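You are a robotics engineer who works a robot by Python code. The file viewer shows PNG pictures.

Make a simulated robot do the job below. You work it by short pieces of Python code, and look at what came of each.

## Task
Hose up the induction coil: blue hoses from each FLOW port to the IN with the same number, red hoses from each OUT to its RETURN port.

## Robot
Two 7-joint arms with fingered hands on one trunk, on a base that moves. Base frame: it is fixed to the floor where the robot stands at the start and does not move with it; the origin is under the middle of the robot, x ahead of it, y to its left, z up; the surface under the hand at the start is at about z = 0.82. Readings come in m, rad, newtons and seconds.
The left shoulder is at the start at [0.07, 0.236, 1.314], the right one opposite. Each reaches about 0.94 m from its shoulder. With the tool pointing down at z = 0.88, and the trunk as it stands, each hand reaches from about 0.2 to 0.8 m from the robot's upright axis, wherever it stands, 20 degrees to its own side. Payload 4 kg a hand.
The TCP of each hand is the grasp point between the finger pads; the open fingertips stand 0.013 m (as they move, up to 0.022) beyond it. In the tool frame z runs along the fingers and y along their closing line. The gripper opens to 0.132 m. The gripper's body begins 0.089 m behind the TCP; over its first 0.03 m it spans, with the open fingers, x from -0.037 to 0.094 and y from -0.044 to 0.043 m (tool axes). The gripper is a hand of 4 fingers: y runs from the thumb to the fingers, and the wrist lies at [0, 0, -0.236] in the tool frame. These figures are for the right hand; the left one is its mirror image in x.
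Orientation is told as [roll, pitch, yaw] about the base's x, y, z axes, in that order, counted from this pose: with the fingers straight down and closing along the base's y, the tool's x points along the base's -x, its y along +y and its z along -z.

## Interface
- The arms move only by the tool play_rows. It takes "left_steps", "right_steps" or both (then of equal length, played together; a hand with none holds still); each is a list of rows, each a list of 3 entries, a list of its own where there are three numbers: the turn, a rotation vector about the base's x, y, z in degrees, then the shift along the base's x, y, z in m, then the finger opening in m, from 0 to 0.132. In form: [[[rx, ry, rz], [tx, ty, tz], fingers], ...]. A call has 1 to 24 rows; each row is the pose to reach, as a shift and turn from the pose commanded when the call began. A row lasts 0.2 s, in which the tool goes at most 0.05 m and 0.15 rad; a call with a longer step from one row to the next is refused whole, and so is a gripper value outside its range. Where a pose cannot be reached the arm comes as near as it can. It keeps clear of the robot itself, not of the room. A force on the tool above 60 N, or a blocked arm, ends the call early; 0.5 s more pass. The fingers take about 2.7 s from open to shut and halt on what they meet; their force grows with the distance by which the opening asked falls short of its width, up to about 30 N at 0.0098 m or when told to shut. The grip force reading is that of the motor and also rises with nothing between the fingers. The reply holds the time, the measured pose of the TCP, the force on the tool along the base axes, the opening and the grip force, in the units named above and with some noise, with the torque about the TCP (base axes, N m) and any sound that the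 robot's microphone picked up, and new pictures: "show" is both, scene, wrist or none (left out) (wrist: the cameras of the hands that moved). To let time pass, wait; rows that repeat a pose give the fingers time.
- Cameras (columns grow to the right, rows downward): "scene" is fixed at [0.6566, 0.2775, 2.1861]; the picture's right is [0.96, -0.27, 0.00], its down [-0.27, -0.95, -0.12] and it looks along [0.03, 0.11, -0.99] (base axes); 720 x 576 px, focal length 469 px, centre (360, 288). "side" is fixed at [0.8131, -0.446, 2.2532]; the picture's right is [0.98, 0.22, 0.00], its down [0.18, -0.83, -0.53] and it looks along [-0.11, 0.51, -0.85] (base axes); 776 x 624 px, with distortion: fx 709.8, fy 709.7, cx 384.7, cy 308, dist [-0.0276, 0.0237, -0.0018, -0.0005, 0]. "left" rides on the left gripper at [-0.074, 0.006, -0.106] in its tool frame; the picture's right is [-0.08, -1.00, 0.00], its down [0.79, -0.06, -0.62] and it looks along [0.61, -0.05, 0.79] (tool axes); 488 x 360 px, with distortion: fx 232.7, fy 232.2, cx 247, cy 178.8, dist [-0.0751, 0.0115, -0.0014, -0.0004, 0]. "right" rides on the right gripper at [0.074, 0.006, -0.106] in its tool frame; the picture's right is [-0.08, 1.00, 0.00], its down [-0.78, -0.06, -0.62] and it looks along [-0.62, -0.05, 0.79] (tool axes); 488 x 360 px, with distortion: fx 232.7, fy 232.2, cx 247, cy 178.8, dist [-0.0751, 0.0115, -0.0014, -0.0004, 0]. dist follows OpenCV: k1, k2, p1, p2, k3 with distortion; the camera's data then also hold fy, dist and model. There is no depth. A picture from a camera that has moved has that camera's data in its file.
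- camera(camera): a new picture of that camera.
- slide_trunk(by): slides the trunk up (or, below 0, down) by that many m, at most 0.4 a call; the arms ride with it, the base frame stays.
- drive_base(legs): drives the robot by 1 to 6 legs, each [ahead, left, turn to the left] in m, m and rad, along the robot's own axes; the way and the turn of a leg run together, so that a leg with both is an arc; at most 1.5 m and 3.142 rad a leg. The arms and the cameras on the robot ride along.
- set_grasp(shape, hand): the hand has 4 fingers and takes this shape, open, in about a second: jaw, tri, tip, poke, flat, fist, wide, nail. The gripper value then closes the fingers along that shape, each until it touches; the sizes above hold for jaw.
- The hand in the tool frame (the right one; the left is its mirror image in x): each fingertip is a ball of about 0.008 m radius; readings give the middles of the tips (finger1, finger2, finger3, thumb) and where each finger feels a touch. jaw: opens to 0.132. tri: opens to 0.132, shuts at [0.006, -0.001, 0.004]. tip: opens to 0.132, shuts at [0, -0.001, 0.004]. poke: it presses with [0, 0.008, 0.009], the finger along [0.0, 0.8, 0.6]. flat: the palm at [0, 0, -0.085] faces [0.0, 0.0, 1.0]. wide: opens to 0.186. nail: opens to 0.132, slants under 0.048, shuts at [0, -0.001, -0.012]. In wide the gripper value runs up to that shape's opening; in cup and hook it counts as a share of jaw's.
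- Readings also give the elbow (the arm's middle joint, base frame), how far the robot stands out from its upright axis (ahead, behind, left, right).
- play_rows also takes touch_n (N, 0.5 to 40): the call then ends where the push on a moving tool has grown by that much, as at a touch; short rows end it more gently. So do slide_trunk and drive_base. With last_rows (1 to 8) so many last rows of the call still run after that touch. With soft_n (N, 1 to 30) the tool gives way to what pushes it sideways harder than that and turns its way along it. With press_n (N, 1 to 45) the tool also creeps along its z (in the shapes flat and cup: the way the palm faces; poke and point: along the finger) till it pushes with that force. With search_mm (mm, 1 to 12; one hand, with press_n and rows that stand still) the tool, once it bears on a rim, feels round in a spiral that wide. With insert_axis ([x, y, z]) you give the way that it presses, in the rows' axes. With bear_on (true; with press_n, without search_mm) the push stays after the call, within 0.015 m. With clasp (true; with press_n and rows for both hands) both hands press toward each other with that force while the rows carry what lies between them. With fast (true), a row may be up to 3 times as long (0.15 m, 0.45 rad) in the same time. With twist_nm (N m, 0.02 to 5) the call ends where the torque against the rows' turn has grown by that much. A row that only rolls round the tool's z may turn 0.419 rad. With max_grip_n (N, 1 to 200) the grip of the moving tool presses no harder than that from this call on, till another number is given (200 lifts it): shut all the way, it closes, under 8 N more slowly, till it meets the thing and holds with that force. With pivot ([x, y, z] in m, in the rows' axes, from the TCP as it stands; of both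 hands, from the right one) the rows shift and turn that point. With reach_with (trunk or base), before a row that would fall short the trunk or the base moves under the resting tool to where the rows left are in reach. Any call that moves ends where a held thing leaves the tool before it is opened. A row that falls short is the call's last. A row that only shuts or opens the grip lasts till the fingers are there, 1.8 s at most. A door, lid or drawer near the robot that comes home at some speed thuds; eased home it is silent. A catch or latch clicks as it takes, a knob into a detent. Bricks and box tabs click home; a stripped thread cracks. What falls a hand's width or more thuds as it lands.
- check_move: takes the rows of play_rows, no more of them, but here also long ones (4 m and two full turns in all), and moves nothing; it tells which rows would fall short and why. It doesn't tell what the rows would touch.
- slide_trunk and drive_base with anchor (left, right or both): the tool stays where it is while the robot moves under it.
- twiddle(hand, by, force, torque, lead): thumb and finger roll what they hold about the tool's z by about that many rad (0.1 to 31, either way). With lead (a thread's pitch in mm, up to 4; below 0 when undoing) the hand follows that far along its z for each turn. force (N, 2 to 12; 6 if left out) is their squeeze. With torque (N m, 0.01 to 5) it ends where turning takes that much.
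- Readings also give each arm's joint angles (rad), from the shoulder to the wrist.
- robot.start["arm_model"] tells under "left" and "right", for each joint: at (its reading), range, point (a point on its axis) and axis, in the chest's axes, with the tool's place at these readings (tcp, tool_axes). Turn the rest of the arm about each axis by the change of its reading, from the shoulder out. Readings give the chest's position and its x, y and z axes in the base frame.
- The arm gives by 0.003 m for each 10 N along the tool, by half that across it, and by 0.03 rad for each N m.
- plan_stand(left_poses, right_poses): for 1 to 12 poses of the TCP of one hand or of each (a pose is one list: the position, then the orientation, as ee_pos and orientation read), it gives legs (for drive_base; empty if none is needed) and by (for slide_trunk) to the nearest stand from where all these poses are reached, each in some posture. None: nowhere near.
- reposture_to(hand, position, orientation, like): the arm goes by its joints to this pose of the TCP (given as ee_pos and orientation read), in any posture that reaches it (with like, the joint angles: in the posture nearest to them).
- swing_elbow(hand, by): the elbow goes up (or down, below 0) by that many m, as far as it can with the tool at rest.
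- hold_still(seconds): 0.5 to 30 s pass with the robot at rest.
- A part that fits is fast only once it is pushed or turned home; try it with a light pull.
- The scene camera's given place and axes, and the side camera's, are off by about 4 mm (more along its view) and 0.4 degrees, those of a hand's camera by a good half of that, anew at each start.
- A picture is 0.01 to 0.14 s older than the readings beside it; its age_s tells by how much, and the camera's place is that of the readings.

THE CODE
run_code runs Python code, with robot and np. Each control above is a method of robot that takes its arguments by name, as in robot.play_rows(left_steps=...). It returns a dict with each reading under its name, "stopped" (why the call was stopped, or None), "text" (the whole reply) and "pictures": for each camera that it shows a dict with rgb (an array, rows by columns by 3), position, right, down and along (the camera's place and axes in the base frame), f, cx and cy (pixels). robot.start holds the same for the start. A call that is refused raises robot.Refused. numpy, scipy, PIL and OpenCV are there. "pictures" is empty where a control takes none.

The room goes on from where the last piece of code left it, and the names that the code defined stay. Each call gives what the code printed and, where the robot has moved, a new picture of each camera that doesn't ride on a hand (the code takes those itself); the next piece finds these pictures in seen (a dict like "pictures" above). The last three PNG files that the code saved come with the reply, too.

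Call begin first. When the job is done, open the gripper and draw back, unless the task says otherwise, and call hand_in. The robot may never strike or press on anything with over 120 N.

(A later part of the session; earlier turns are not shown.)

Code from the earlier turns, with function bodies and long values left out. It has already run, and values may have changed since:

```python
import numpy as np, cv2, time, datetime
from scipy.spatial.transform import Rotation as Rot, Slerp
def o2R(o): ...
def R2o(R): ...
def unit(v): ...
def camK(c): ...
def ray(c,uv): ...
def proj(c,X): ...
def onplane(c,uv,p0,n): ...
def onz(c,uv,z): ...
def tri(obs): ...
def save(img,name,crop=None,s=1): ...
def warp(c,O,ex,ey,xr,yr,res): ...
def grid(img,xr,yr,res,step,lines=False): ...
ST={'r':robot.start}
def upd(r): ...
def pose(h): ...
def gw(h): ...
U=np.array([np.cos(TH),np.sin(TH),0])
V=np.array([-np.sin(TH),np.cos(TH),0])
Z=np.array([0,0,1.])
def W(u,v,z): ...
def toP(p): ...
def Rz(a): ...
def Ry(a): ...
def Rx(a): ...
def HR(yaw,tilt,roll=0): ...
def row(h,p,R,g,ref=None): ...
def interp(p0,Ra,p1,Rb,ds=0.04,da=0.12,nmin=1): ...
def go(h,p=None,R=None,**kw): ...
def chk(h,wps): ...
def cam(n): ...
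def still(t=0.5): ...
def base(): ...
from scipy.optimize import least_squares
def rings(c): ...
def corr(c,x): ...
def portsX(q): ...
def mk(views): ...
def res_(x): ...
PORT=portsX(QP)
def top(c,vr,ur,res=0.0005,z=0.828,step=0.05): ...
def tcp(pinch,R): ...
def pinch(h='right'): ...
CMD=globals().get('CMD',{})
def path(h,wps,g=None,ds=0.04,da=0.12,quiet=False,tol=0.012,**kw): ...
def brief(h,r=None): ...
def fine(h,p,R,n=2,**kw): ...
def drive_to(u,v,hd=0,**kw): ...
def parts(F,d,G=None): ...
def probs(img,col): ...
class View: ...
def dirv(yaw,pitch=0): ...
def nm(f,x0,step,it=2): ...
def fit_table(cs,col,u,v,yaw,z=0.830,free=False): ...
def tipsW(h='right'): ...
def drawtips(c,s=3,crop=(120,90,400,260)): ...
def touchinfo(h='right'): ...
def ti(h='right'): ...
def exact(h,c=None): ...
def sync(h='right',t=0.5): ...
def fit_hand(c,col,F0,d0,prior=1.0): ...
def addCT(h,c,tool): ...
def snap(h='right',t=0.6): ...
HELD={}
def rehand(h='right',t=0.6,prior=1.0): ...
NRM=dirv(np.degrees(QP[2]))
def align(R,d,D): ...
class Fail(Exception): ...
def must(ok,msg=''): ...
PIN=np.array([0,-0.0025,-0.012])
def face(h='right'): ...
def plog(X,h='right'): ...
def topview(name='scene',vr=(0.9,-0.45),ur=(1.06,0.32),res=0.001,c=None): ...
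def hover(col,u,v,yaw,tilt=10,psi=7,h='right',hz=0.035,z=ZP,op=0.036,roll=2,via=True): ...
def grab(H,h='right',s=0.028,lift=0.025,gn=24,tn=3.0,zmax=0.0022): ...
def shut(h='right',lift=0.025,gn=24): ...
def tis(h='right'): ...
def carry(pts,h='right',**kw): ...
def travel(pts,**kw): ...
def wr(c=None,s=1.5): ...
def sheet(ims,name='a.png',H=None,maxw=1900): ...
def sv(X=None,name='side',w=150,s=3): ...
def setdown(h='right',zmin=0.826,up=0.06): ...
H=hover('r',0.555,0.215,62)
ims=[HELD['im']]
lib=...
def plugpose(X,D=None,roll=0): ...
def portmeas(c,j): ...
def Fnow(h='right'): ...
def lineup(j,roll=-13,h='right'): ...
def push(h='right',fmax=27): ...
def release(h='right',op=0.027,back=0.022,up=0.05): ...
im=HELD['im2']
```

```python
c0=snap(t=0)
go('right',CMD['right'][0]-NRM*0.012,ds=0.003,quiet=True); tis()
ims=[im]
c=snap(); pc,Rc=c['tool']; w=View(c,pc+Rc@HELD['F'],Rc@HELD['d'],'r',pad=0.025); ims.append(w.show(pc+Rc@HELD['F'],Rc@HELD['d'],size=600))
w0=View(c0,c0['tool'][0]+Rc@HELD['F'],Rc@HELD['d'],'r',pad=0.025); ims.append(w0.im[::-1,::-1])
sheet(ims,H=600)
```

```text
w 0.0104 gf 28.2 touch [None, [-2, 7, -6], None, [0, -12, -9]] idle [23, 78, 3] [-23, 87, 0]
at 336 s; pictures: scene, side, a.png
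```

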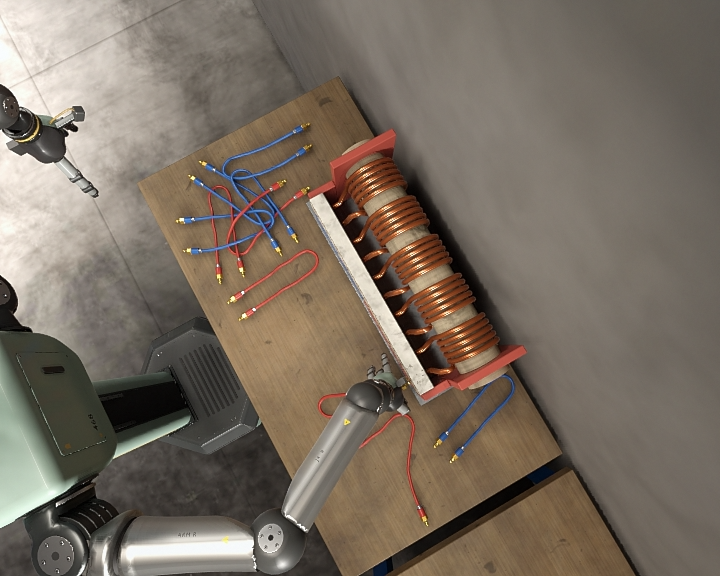

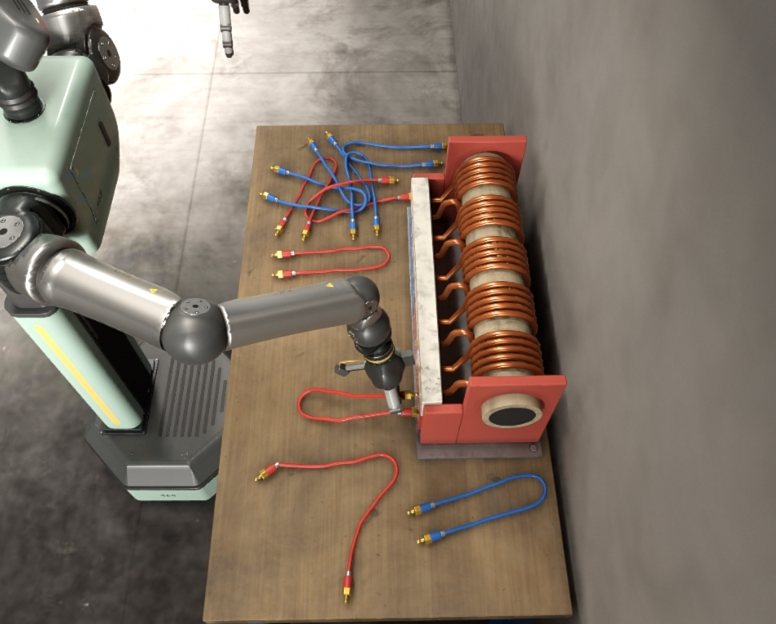

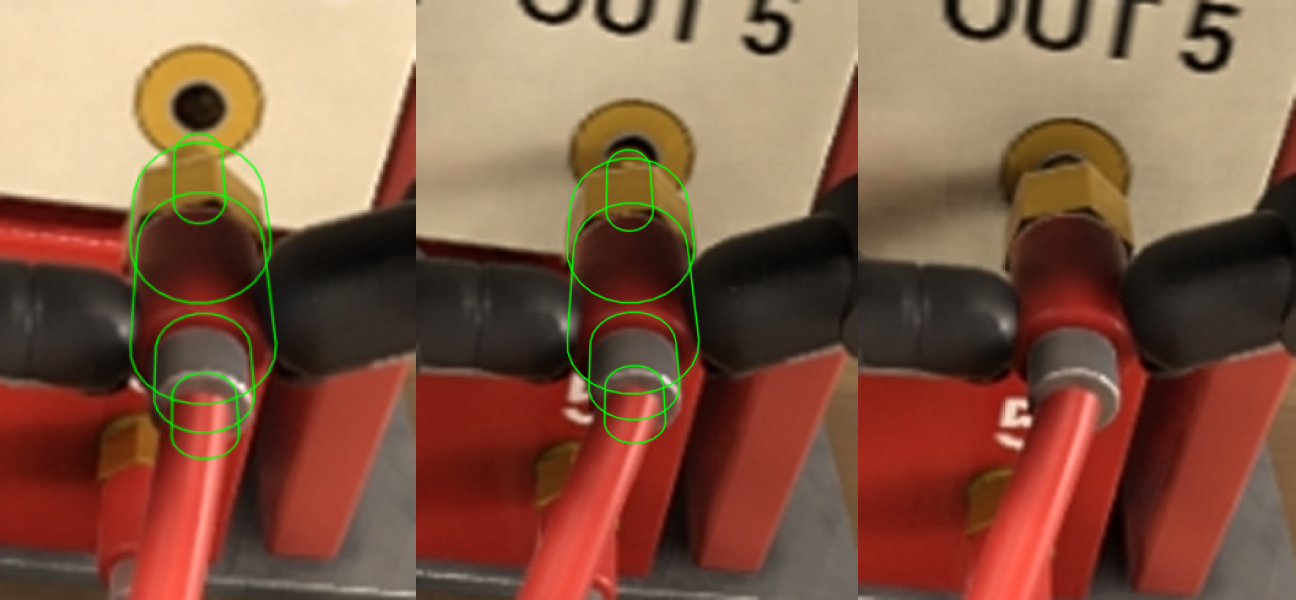

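```python
lib=r'''
def push(h='right',fmax=27,gn=None,gn2=26,s=-0.019):
    X,roll=HELD['X'],HELD['roll']; F0=np.array([0,0,-0.4])
    if gn: go(h,max_grip_n=gn,quiet=True)
    p,R=plugpose(X+NRM*s,roll=roll); must(go(h,p,R,ds=0.003,quiet=True,touch_n=5),'early touch')
    lat=np.zeros(3); L=[]; tight=False; HELD['F0']=F0
    for i in range(26):
        s+=0.0015; p,R=plugpose(X+NRM*s+lat,roll=roll); kw={}
        if not tight and s>-0.008: kw['max_grip_n']=gn2; tight=True
        ok=go(h,p,R,quiet=True,tol=0.02,**kw); F=Fnow(h)-F0; T=toP(np.array(ST['r'][h+'_torque']))
        e=toP((face(h)+pose(h)[0]+pose(h)[1]@HELD['F'])/2-X)*1000; tc=ST['r'].get(h+'_touch') or [None]*4
        ex=[l for l in ST['r']['text'].split('\n') if 'sound' in l or 'click' in l or 'hear' in l]
        L.append('%.1f:%.0f%s%s'%(e[0],-F[0],'*' if tc[2] is not None else '',ex or ''))
        if not ok: break
        if e[0]<-11.5 and F[0]<-5: print(' '.join(L)); plog(X); raise Fail('rim')
        if abs(T[1])>0.9: print(' '.join(L)); plog(X); raise Fail('torque')
        for k in (1,2):
            if abs(F[k])>2.5 and abs(lat@[U,V,Z][k])<0.002: lat=lat+[U,V,Z][k]*np.sign(F[k])*0.0003
        if F[0]<-fmax or e[0]>6: break
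    print(' '.join(L)); still(0.5); e,F=plog(X); tis(h)
    return e,F
'''
open('lib5.py','a').write(lib); exec(lib)
HELD['F']=HELD['F']+np.array([0,0,0.0028])
try: e,F=push(gn=14,gn2=22)
finally: sheet([wr(s=2)])
```

```text
-14.9:2 -14.3:2 -13.4:3 -12.9:6
  e [-13.8  -1.1   1.2] F [-5.5  1.7 -1. ] T [-0.02  0.01  0.06] w 0.0099 -x-x 
Traceback (most recent call last):
  File "code42", line 26, in <module>
    try: e,F=push(gn=14,gn2=22)
             ~~~~^^^^^^^^^^^^^^
Fail: rim
at 339 s; pictures: scene, side, a.png
```

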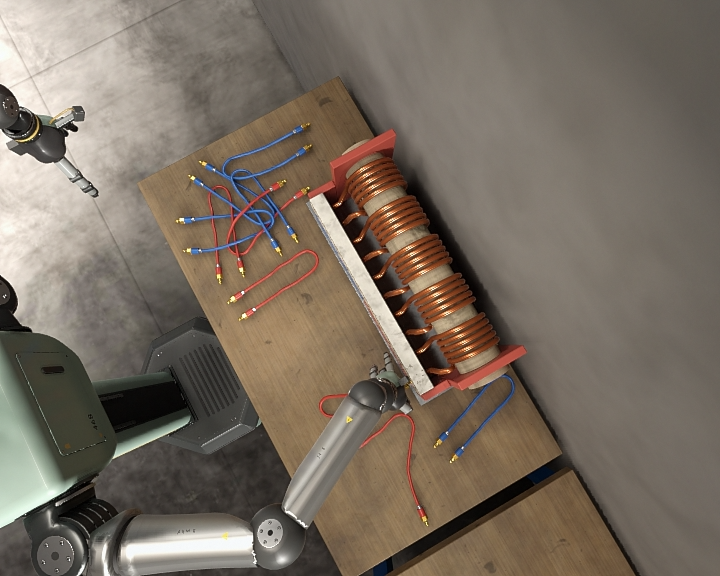

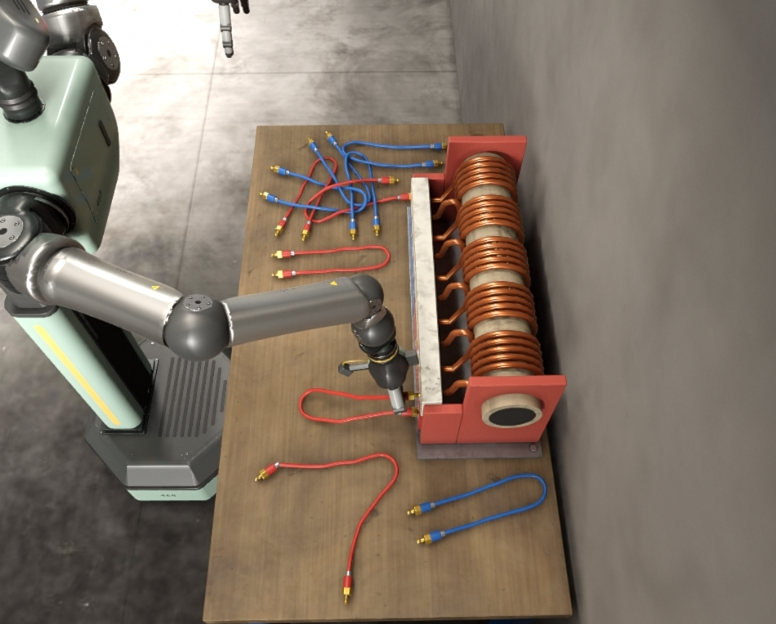

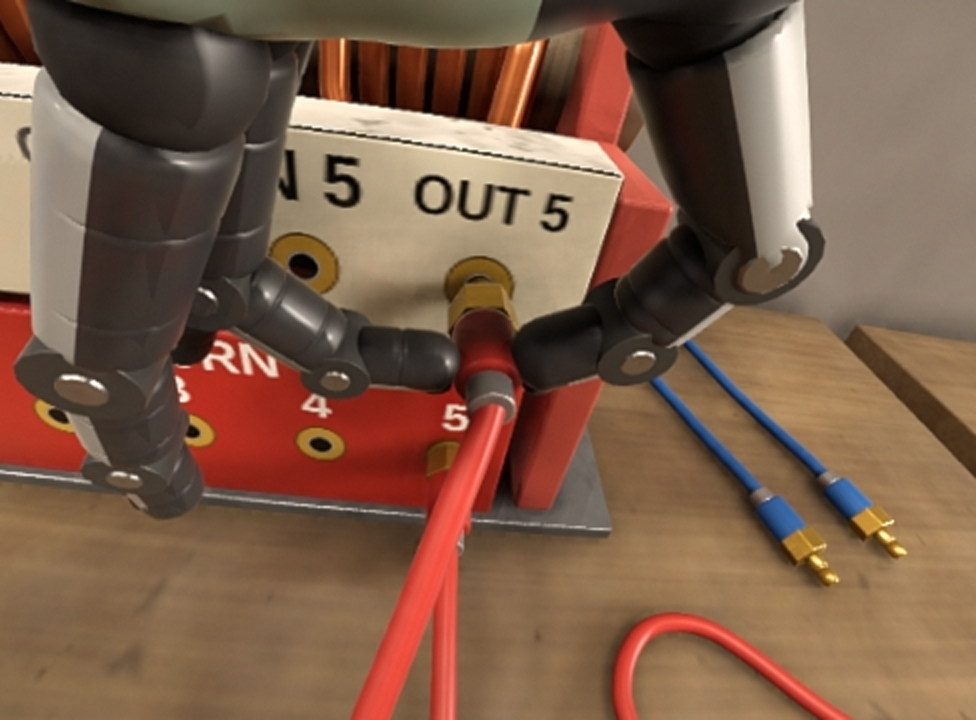

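```python
tis(); print(ST['r']['right_fingertips'])
c=snap(t=0); pc,Rc=c['tool']
Ft,dt,im=fit_hand(c,'r',pc+Rc@HELD['F'],Rc@HELD['d'],prior=0.15)
X=portmeas(c,19)
tip=pc+Rc@(Ft+dt*0.0157); print('tip-port',toP(tip-X)*1000)
w=View(c,pc+Rc@Ft,Rc@dt,'r',pad=0.02)
pm=(np.clip(w.P[::-1,::-1,[2,1,3]]+.5,0,1)*255).astype(np.uint8)
sheet([w.show(pc+Rc@Ft,Rc@dt,size=700),np.clip(w.im[::-1,::-1]*1.6,0,255).astype(np.uint8),pm],H=700)
```

```text
w 0.0099 gf 13.9 touch [None, [-3, 7, -5], None, [0, -12, -8]] idle [23, 78, 3] [-23, 87, 0]
[[0.0229, 0.0776, 0.0033], [0.0003, 0.0115, -0.0109], [-0.0226, 0.0866, 0.0001], [-0.0004, -0.0182, -0.011]]
  in hand: s 25.2 lat -1.4 up -0.5 yaw 3.6 pitch 8.5 score 0.64
  port offset mm [ 1.  -0.7 -2.4] from [8]
tip-port [-1.5747  0.8726  8.9816]
at 339 s; pictures: a.png
```

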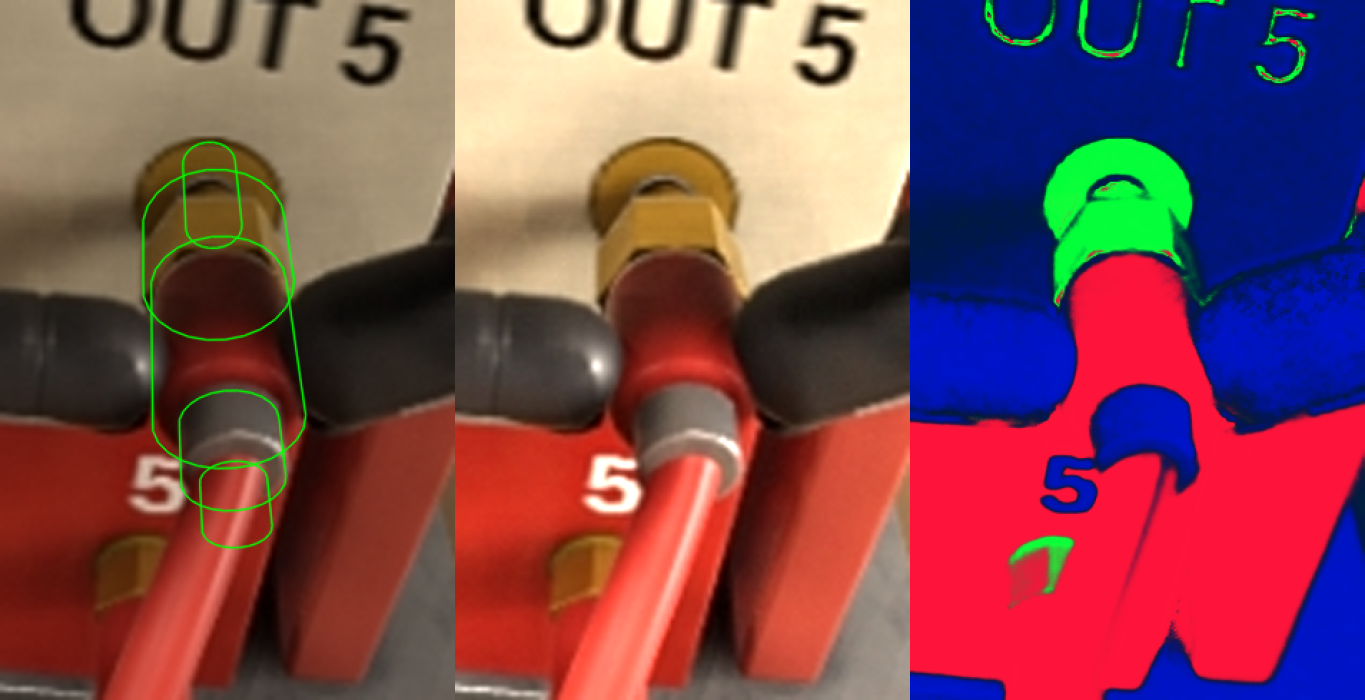

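```python
def nudge(n=5,flim=10,step=0.001,h='right'):
    X=HELD['X']
    for i in range(n):
        F=Fnow(h)-HELD['F0']; lat=sum([U,V,Z][k]*np.clip(F[k],-3,3)*0.0002 for k in (1,2) if abs(F[k])>1.0)
        ok=go(h,CMD[h][0]+NRM*step+lat,quiet=True,tol=0.02); e,F=plog(X)
        if not ok or F[0]<-flim: break
    tis(h); return e,F
e,F=nudge(6)
sheet([wr(s=4)[400:950,750:1200]])
```

```text
e [-12.5  -2.    1.5] F [-6.3  1.7 -0.7] T [-0.05  0.02  0.1 ] w 0.0099 -x-x 
  e [-12.3  -1.7   1.4] F [-6.9  1.7 -1.4] T [-0.01 -0.02  0.08] w 0.0099 -x-x 
  e [-10.6  -0.9   0.8] F [-6.4  0.8 -1.3] T [-0.03 -0.    0.03] w 0.0098 -x-x 
  e [-9.4 -0.3  0.9] F [-6.4 -0.1 -1.1] T [-0.02 -0.03  0.03] w 0.0098 -x-x 
  e [-8.8  0.2  2.3] F [-7.2  1.4 -0.2] T [-0.01  0.01 -0.01] w 0.0098 -x-x 
  e [-8.8  0.2  2.3] F [-7.3  0.2 -1.2] T [-0.01  0.02  0.  ] w 0.0098 -x-x 
   w 0.0098 gf 14.1 touch [None, [-2, 6, -6], None, [-1, -10, -6]] idle [23, 78, 3] [-23, 87, 0]
at 343 s; pictures: scene, side, a.png
```

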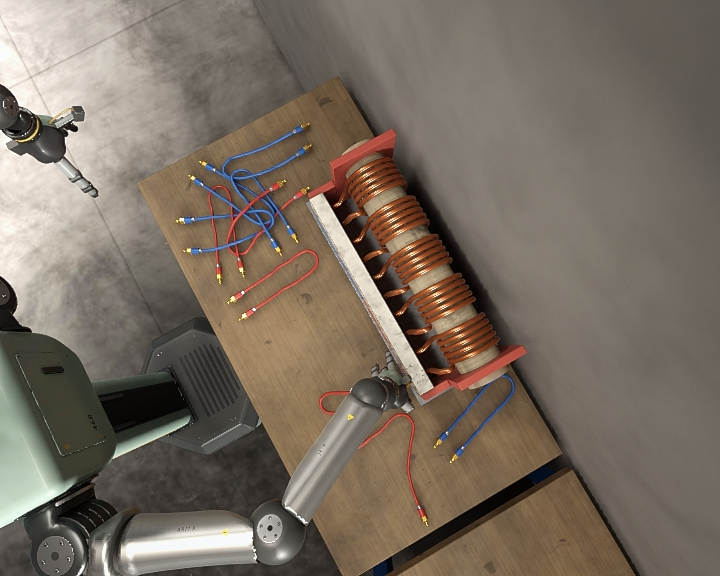

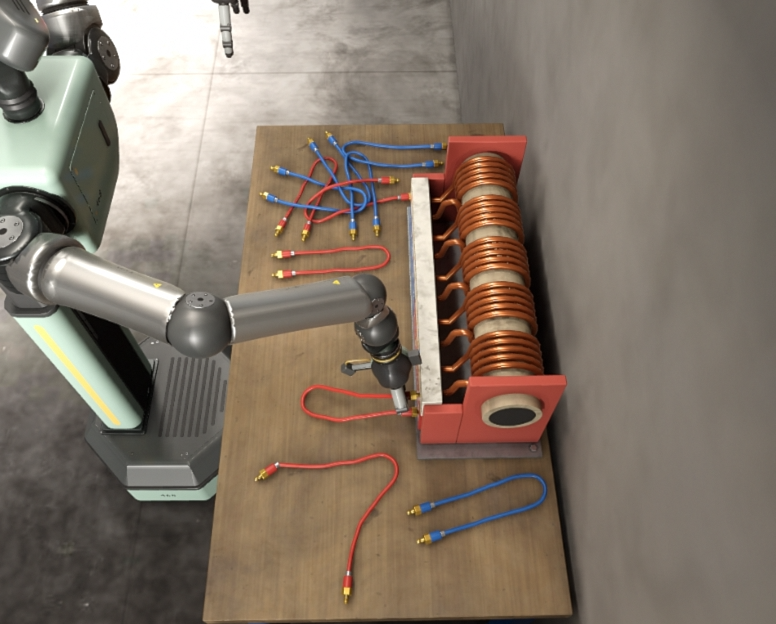

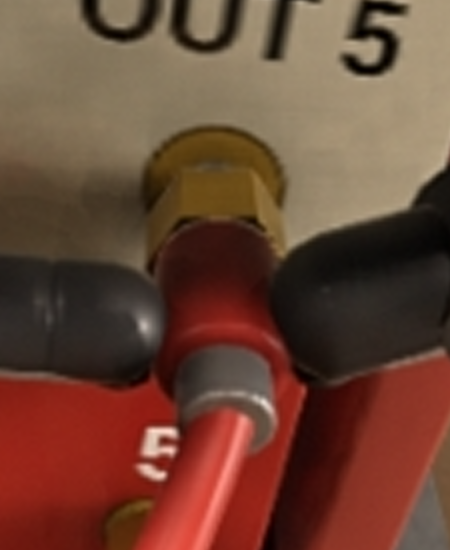

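```python
e,F=nudge(3,flim=10)
go('right',CMD['right'][0]-NRM*0.0015,quiet=True); plog(HELD['X'])
go('right',g=0.026,quiet=True); sync(); plog(HELD['X']); a1=wr(s=4)[400:950,750:1200]
p,R=CMD['right']
go('right',p+R@np.array([0,0,0.0048]),ds=0.002,quiet=True,touch_n=4); c=snap(); a2=wr(c,s=4)[400:950,750:1200]
print('pinch rel port',toP(c['tool'][0]+c['tool'][1]@PIN-HELD['X'])*1000)
sheet([a1,a2])
```

```text
e [-8.6  0.3  2.5] F [-9.5 -0.  -0.9] T [-0.02 -0.01  0.  ] w 0.0098 -x-x 
  e [-7.1 -0.2  0.6] F [-10.9   0.    0.4] T [-0.   -0.06 -0.03] w 0.0099 -x-x 
   w 0.0099 gf 14.0 touch [None, [-2, 8, -6], None, [-2, -12, -6]] idle [23, 78, 3] [-23, 87, 0]
  e [-7.1 -0.1  0.6] F [-8.9  0.1  2.3] T [-0.02 -0.03 -0.07] w 0.0099 -x-x 
  e [-8.  -1.2  2.9] F [ 0.1 -0.   0.1] T [-0.01  0.01  0.02] w 0.0266  
pinch rel port [-32.2628  -0.0091  -1.3524]
at 349 s; pictures: scene, side, a.png
```

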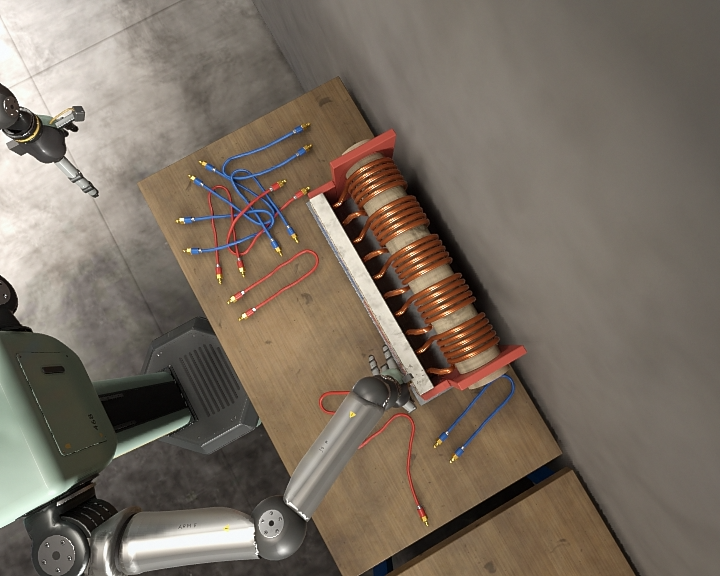

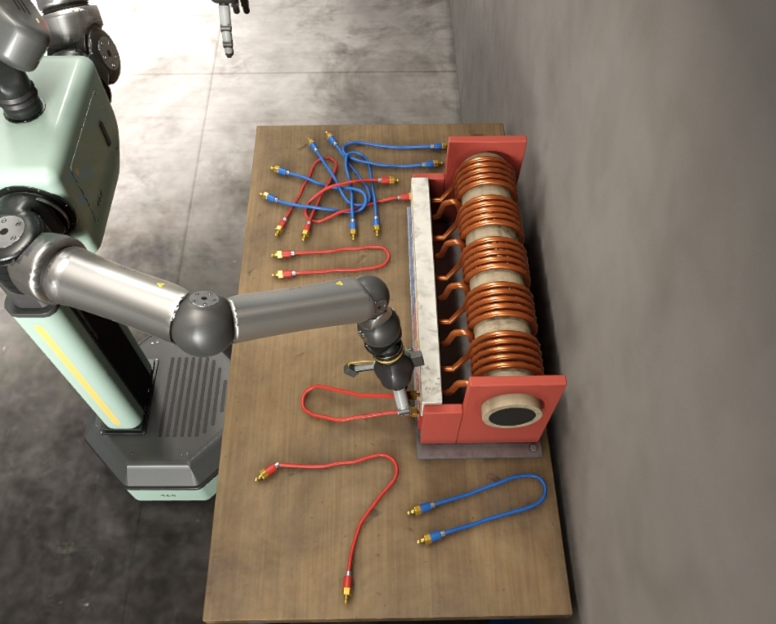

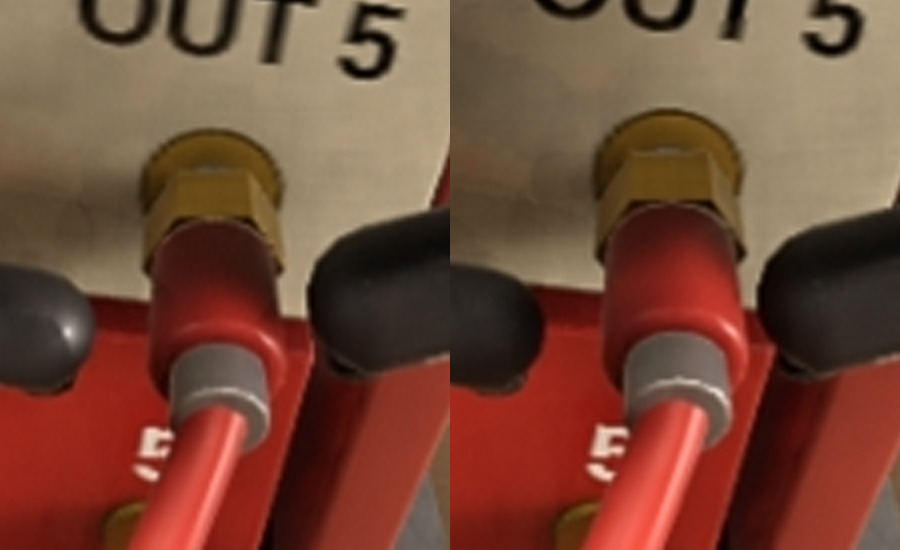

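```python
go('right',CMD['right'][0]-NRM*0.003-V*0.0008,ds=0.002,quiet=True)
go('right',g=0.0,max_grip_n=6,quiet=True); still(); tis(); plog(HELD['X'])
go('right',max_grip_n=24,quiet=True); still(); tis(); plog(HELD['X'])
e,F=nudge(14,flim=25,step=0.0015)
sheet([wr(s=4)[400:950,750:1200]])
```

```text
w 0.0149 gf 5.9 touch [None, [0, 10, -14], None, [-1, -11, -14]] idle [23, 81, 2] [-23, 82, 2]
  e [-7.1 -3.  -4.9] F [ 0.3 -0.6  0.1] T [-0.05  0.01  0.02] w 0.0149 -x-x 
   w 0.0131 gf 24.4 touch [None, [0, 9, -15], None, [-1, -11, -14]] idle [22, 78, 4] [-23, 78, 4]
  e [-6.9 -3.3 -4.8] F [ 1.5 -1.4  0.2] T [ 0.05  0.03 -0.02] w 0.0131 -x-x 
  e [-6.8 -3.4 -5.2] F [-1.  -2.6  0. ] T [ 0.05 -0.02 -0.06] w 0.0131 -x-x 
  e [-6.7 -3.5 -5. ] F [-2.9 -1.1 -0.1] T [ 0.03 -0.07 -0.01] w 0.0131 -x-x 
  e [-6.  -2.6 -5.6] F [-6.8 -1.6  0.7] T [ 0.04 -0.08 -0.05] w 0.0132 -x-x 
  e [-4.4 -2.2 -3.8] F [-8.6 -0.2  0. ] T [-0.03 -0.12 -0.02] w 0.0132 -x-x 
  e [-4.  -2.  -3.8] F [-10.8  -1.2  -0.7] T [ 0.02 -0.15 -0.05] w 0.0132 -x-x 
  e [-3.4 -3.3 -4.5] F [-12.   -0.6  -2.3] T [ 0.01 -0.15 -0.03] w 0.0131 -x-x 
  e [-1.4 -5.7 -7.8] F [-11.    0.1  -6.7] T [ 0.01 -0.14  0.02] w 0.0101 -x-x 
  e [-1.  -5.8 -8.2] F [-12.6   0.4  -0.8] T [-0.   -0.17  0.08] w 0.0097 -xxx 
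  e [-0.5 -3.8 -7.9] F [-13.   -0.6  -0.5] T [ 0.03 -0.18  0.07] w 0.0096 -xxx 
  e [  0.7  -5.1 -10.3] F [-17.5  -1.   -1.3] T [ 0.1  -0.22  0.28] w 0.0090 -xxx 
  e [ 0.9 -3.5 -9.8] F [-18.8  -0.8  -2.2] T [ 0.12 -0.23  0.33] w 0.0087 -xxx 
  e [  1.8  -3.3 -10.1] F [-20.   -0.6  -2.1] T [ 0.09 -0.22  0.43] w 0.0083 -xxx 
  e [ 2.1 -4.5 -9.7] F [-22.1  -2.5  -0.6] T [ 0.22 -0.22  0.54] w 0.0081 -xxx 
  e [ 3.  -3.4 -9.6] F [-25.4  -0.1  -1.2] T [ 0.18 -0.19  0.81] w 0.0081 -xxx 
   w 0.0081 gf 23.5 touch [None, [0, 6, -15], [-28, 79, 5], [-1, -7, -17]] idle [22, 78, 4] [-23, 79, 3]
at 359 s; pictures: scene, side, a.png
```

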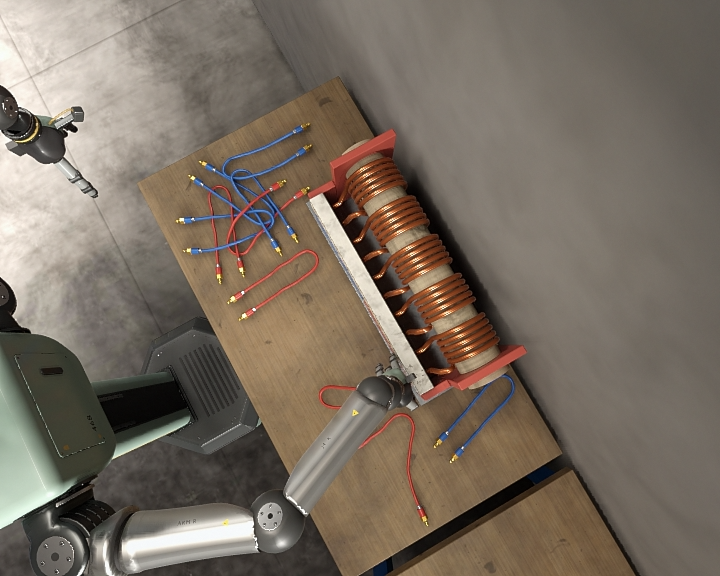

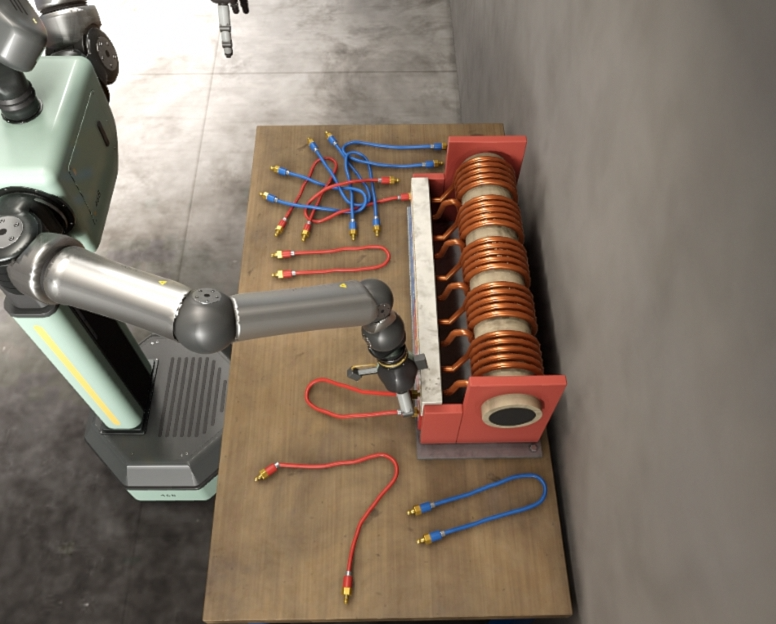

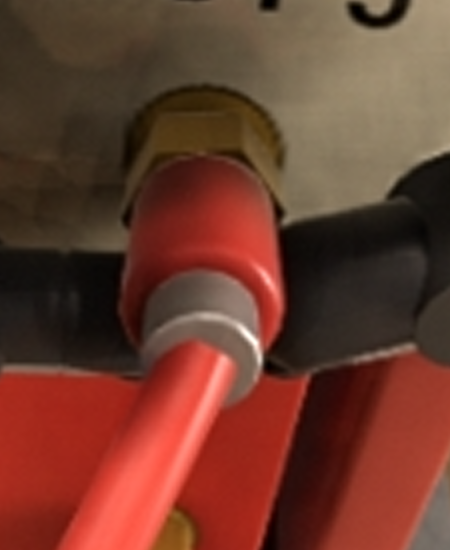

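```python
def unload(h='right',lim=4):
    for i in range(8):
        F=Fnow(h)-HELD['F0']
        if F[0]>-lim: break
        go(h,CMD[h][0]-NRM*min(0.003,max(0.0008,(-F[0]-2)*0.00028)),quiet=True,tol=0.02)
def fit_port(c,j,col):
    "depth of a plug standing in port j, from sleeve/ferrule boundaries"
    X=portmeas(c,j); X=HELD['X'] if X is None else X
    return X
unload(); go('right',g=0.028,quiet=True); sync(); plog(HELD['X'])
c=snap(); X=portmeas(c,19)
p,R=c['tool']; print('pinch rel port',toP(p+R@PIN-X)*1000)
CMD['right']=(p,R)
must(go('right',tcp(X-NRM*0.047,R),R,ds=0.003,quiet=True,touch_n=5)); c=snap(); X=portmeas(c,19); print('pinch rel port',toP(c['tool'][0]+c['tool'][1]@PIN-X)*1000)
w=View(c,X,NRM,'r',pad=0.015)
sheet([w.im[::-1,::-1],w.show(X,NRM,size=600),w.show(X-NRM*0.004,NRM,size=600)],H=600)
```

```text
e [ 2.7 -3.3 -3.9] F [ 0.2 -0.1  0.1] T [-0.01  0.    0.02] w 0.0284  
  port offset mm [ 1.  -1.  -1.8] from [8]
pinch rel port [-25.4655  -2.0644  -2.1984]
  port offset mm [ 1.  -0.1 -1.3] from [7, 8]
pinch rel port [-46.3127   0.0433  -0.998 ]
at 367 s; pictures: scene, side, a.png
```

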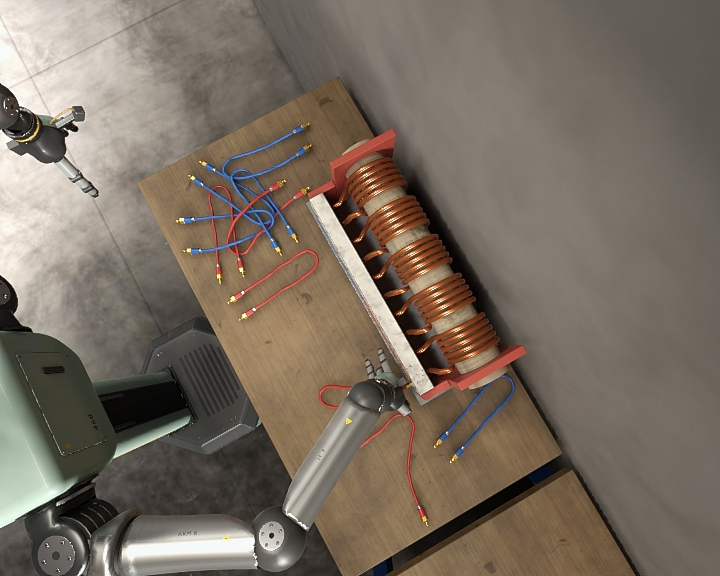

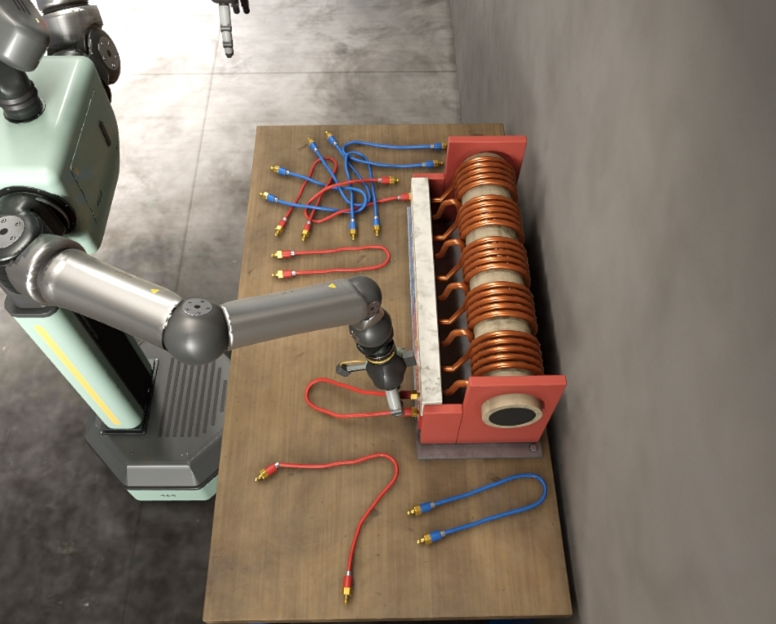

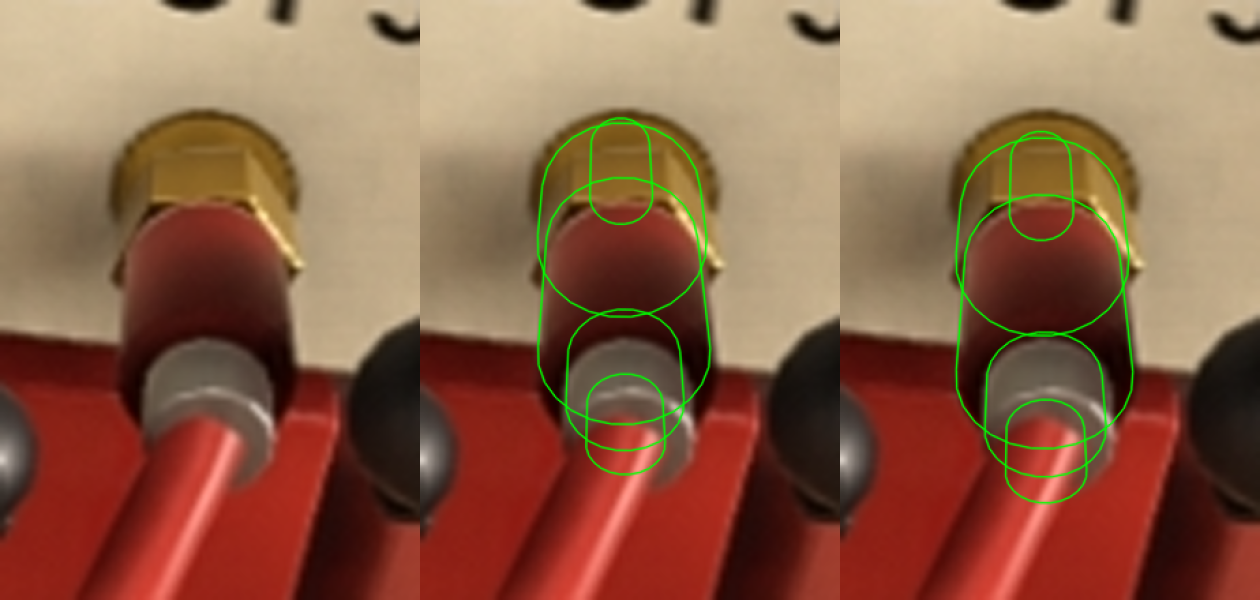

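```python
def plog2(X,h='right',pr=True):
    r=ST['r']; F=Fnow(h); p,R=exact(h); e=toP(((p+R@PIN)+pinch(h))/2-X)*1000; tc=r.get(h+'_touch') or [None]*4
    f=lambda x:None if x is None else (np.array(x)*1000).round().astype(int).tolist()
    ex=[l for l in r['text'].split('\n') if not any(l.startswith(s) for s in ('clock','left_','right_','trunk travel','robot x','stands out','chest','right joints allow','left joints allow'))]
    if pr: print('  pin',e.round(1),'F',F.round(1),'w %.4f gf %.0f'%(gw(h),r[h+'_grip_force']),[f(x) for x in tc[1:]],ex or '')
    return e,F
HELD['X']=X
go('right',CMD['right'][0]-NRM*0.002+Z*0.0005,quiet=True)
go('right',g=0.0,max_grip_n=6,quiet=True); still(); plog2(X)
go('right',max_grip_n=12,quiet=True); plog2(X)
for i in range(14):
    ok=go('right',CMD['right'][0]+NRM*0.0015,quiet=True,tol=0.02); e,F=plog2(X)
    if not ok or F[0]<-28 or e[0]>-32: break
c=snap(); w=View(c,X,NRM,'r',pad=0.015); sheet([w.im[::-1,::-1],w.show(X,NRM,size=500)],H=500)
```

```text
pin [-48.1  -1.7   0.5] F [-2.3 -0.9 -0.1] w 0.0074 gf 6 [[0, 4, -11], None, [-5, -11, -10]] 
  pin [-48.2  -1.8   0.4] F [-2.5 -1.2 -0.2] w 0.0065 gf 12 [[0, 4, -11], None, [-4, -10, -10]] 
  pin [-48.7  -1.6  -1.1] F [-3.4 -0.3 -0.7] w 0.0063 gf 12 [[0, 3, -10], None, [-4, -10, -11]] 
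  pin [-48.4  -2.3  -0.6] F [-6.9 -1.9  0.7] w 0.0063 gf 12 [[-1, 4, -10], None, [-4, -10, -11]] 
  pin [-48.8  -2.   -1.8] F [-9.6 -2.5  0.4] w 0.0063 gf 12 [[0, 5, -11], None, [-4, -10, -12]] 
  pin [-48.5  -2.4  -1.8] F [-12.6  -2.2   0. ] w 0.0065 gf 12 [[0, 4, -11], None, [-4, -10, -10]] 
  pin [-47.3  -2.5  -1.2] F [-13.6  -2.   -0.1] w 0.0065 gf 12 [[0, 4, -12], None, [-4, -10, -11]] 
  pin [-46.8  -2.7  -1.5] F [-17.   -1.8   0.1] w 0.0066 gf 12 [[0, 4, -11], None, [-4, -10, -10]] 
  pin [-46.7  -2.9  -2.7] F [-19.8  -1.7   0.9] w 0.0066 gf 12 [[0, 4, -12], None, [-4, -10, -10]] 
  pin [-46.3  -3.1  -3.1] F [-23.7  -1.4   1.4] w 0.0067 gf 12 [[0, 4, -12], None, [-5, -10, -9]] 
  pin [-41.8  -2.3  -2.3] F [-20.3  -1.5   2. ] w 0.0070 gf 12 [[0, 4, -12], None, [-5, -10, -9]] ['heard: snap']
  pin [-41.7  -2.5  -2.1] F [-23.4  -0.7   1.2] w 0.0068 gf 12 [[-1, 4, -12], None, [-5, -10, -10]] 
  pin [-41.7  -2.5  -2.2] F [-25.   -1.8   0.8] w 0.0072 gf 12 [[0, 4, -12], None, [-5, -10, -9]] 
  pin [-41.8  -3.5  -2.2] F [-28.5  -0.4   2.1] w 0.0071 gf 12 [[1, 5, -12], None, [-5, -9, -9]]
at 378 s; pictures: scene, side, a.png
```

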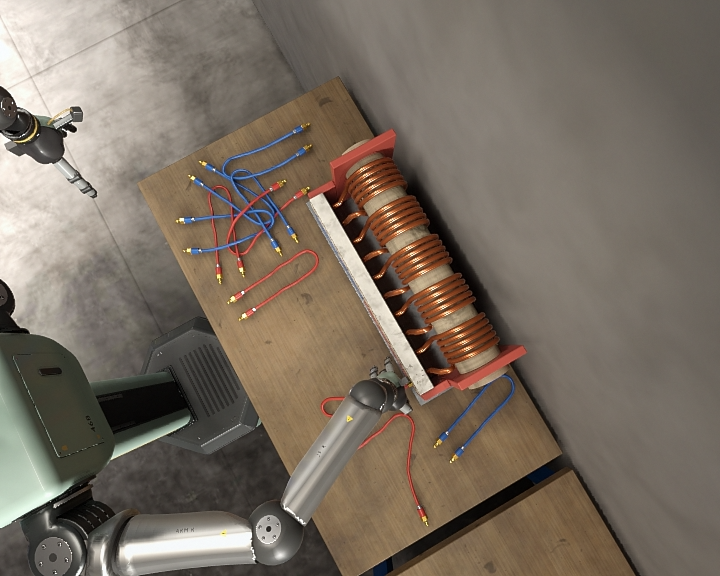

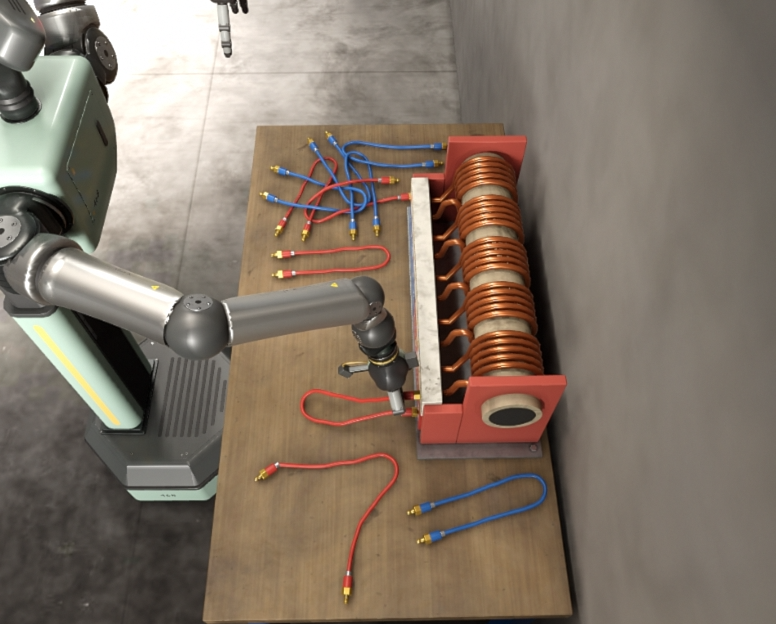

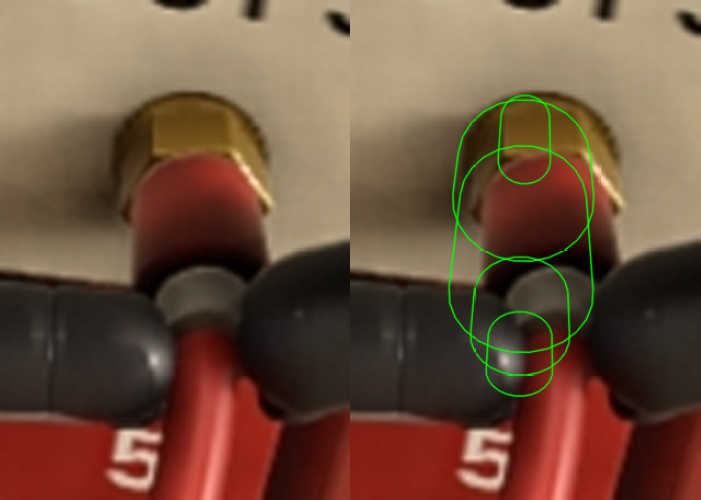

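```python
def letgo(h='right',op=0.026,back=0.008,up=0.055):
    unload(h,3); go(h,g=op,quiet=True); sync(h); p,R=CMD[h]
    must(go(h,p-NRM*back,ds=0.004,touch_n=6,quiet=True),'back')
    must(go(h,p-NRM*(back+0.012)+Z*up,ds=0.006,touch_n=6,quiet=True),'up')
letgo()
travel([(0.68,-0.06,1.04,30)])
travel([(0.68,-0.15,1.04,75),(0.70,-0.17,1.0,80,20)])
c1=snap()
drive_to(0.04,0.15)
travel([(0.70,-0.20,1.0,80,20)])
travel([(0.755,-0.19,0.97,88,25)]); c2=snap()
travel([(0.755,-0.17,0.93,88,25)]); c3=snap()
sheet([wr(c2,2),wr(c3,2)])
```

```text
base [0.0415 0.15  ] -0.6 None
at 400 s; pictures: scene, side, a.png
```

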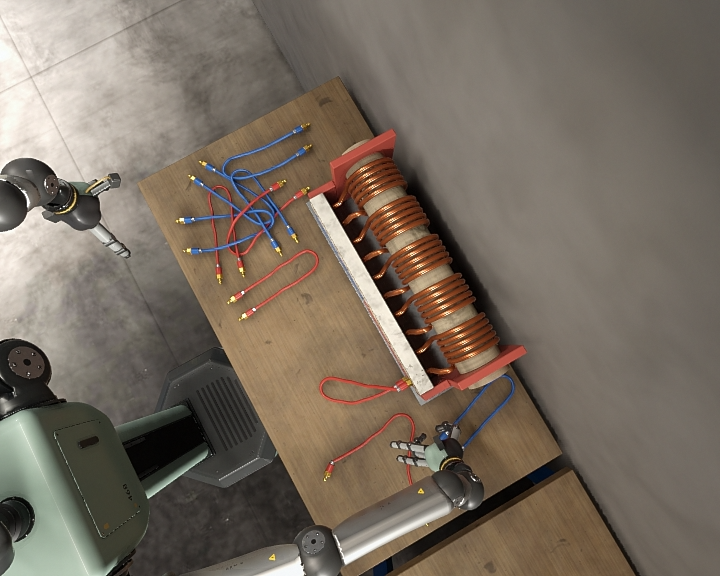

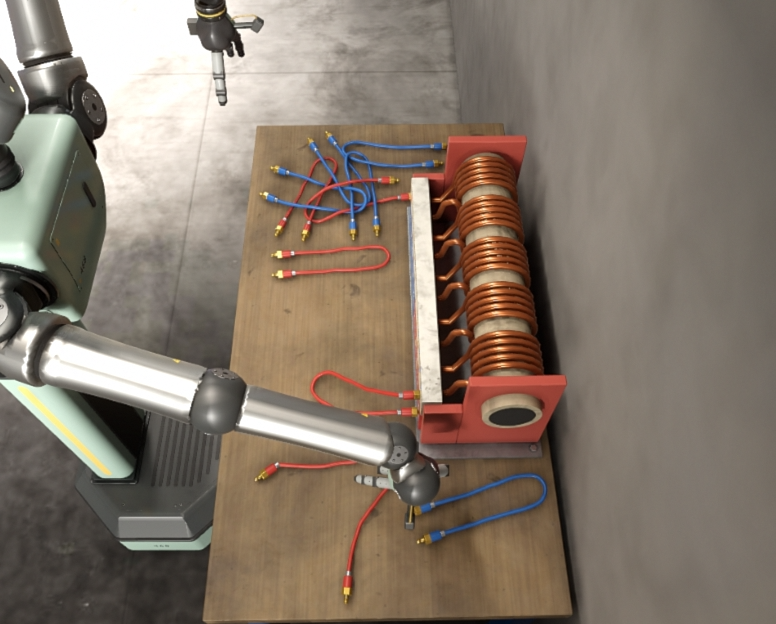

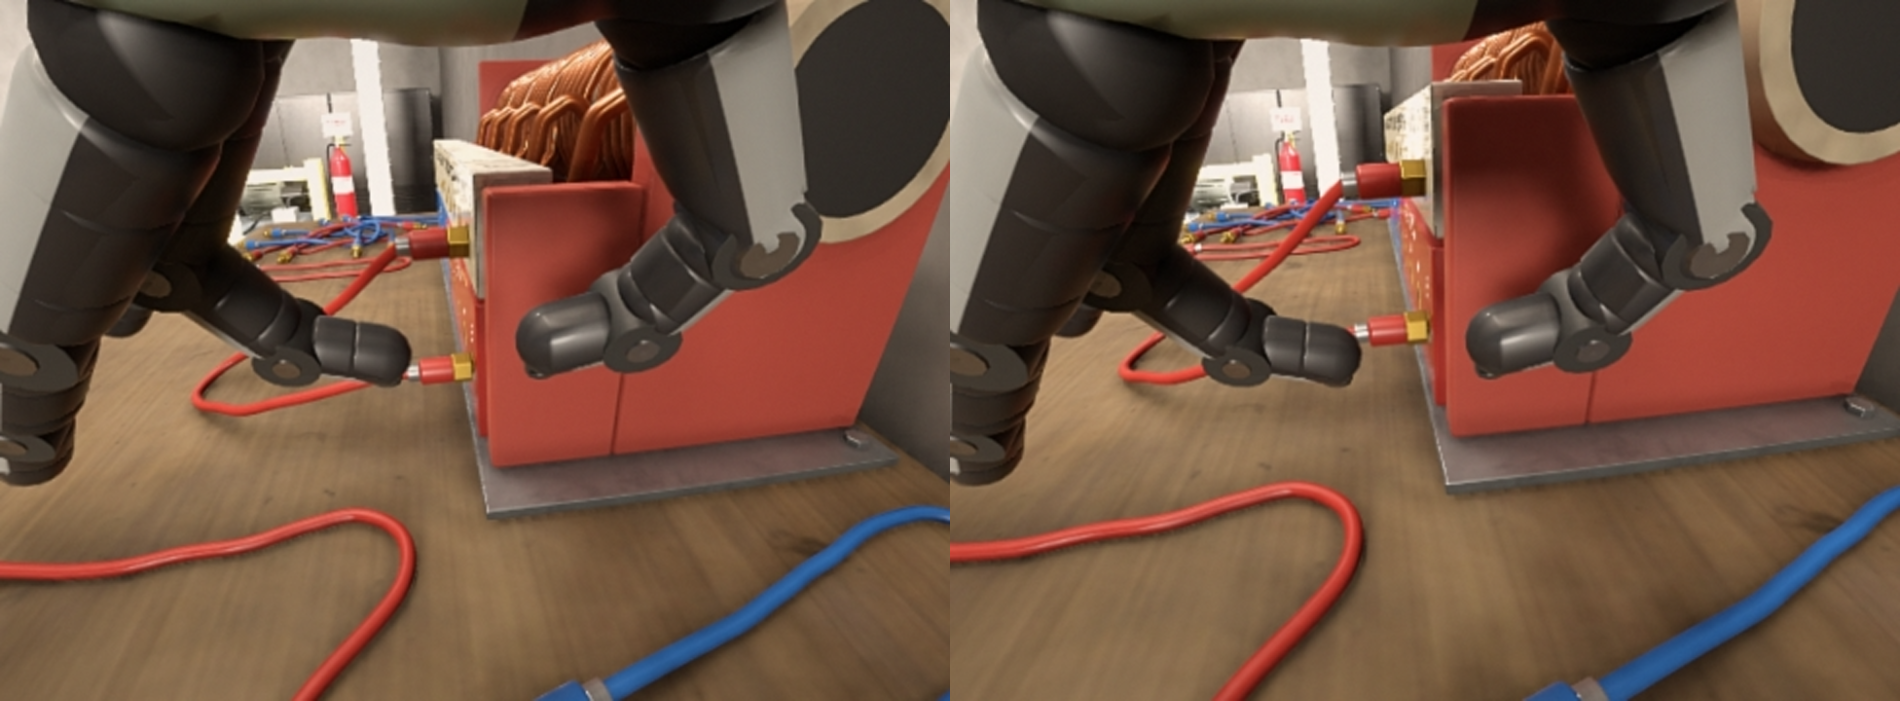

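```python
def sidewarp(c,j,res=0.00015):
    X=PORT[j]; im=warp(c,X,NRM,Z,(-0.05,0.012),(0.018,-0.018),res)
    return grid(np.clip(im*1.3,0,255).astype(np.uint8),(-0.05,0.012),(0.018,-0.018),res,0.01)
rows_=[np.hstack([sidewarp(c,j) for c in (c1,c2,c3)]) for j in (19,9)]
save(np.vstack(rows_),'a.png',None,1.3)
```

```text
at 400 s; pictures: a.png
```

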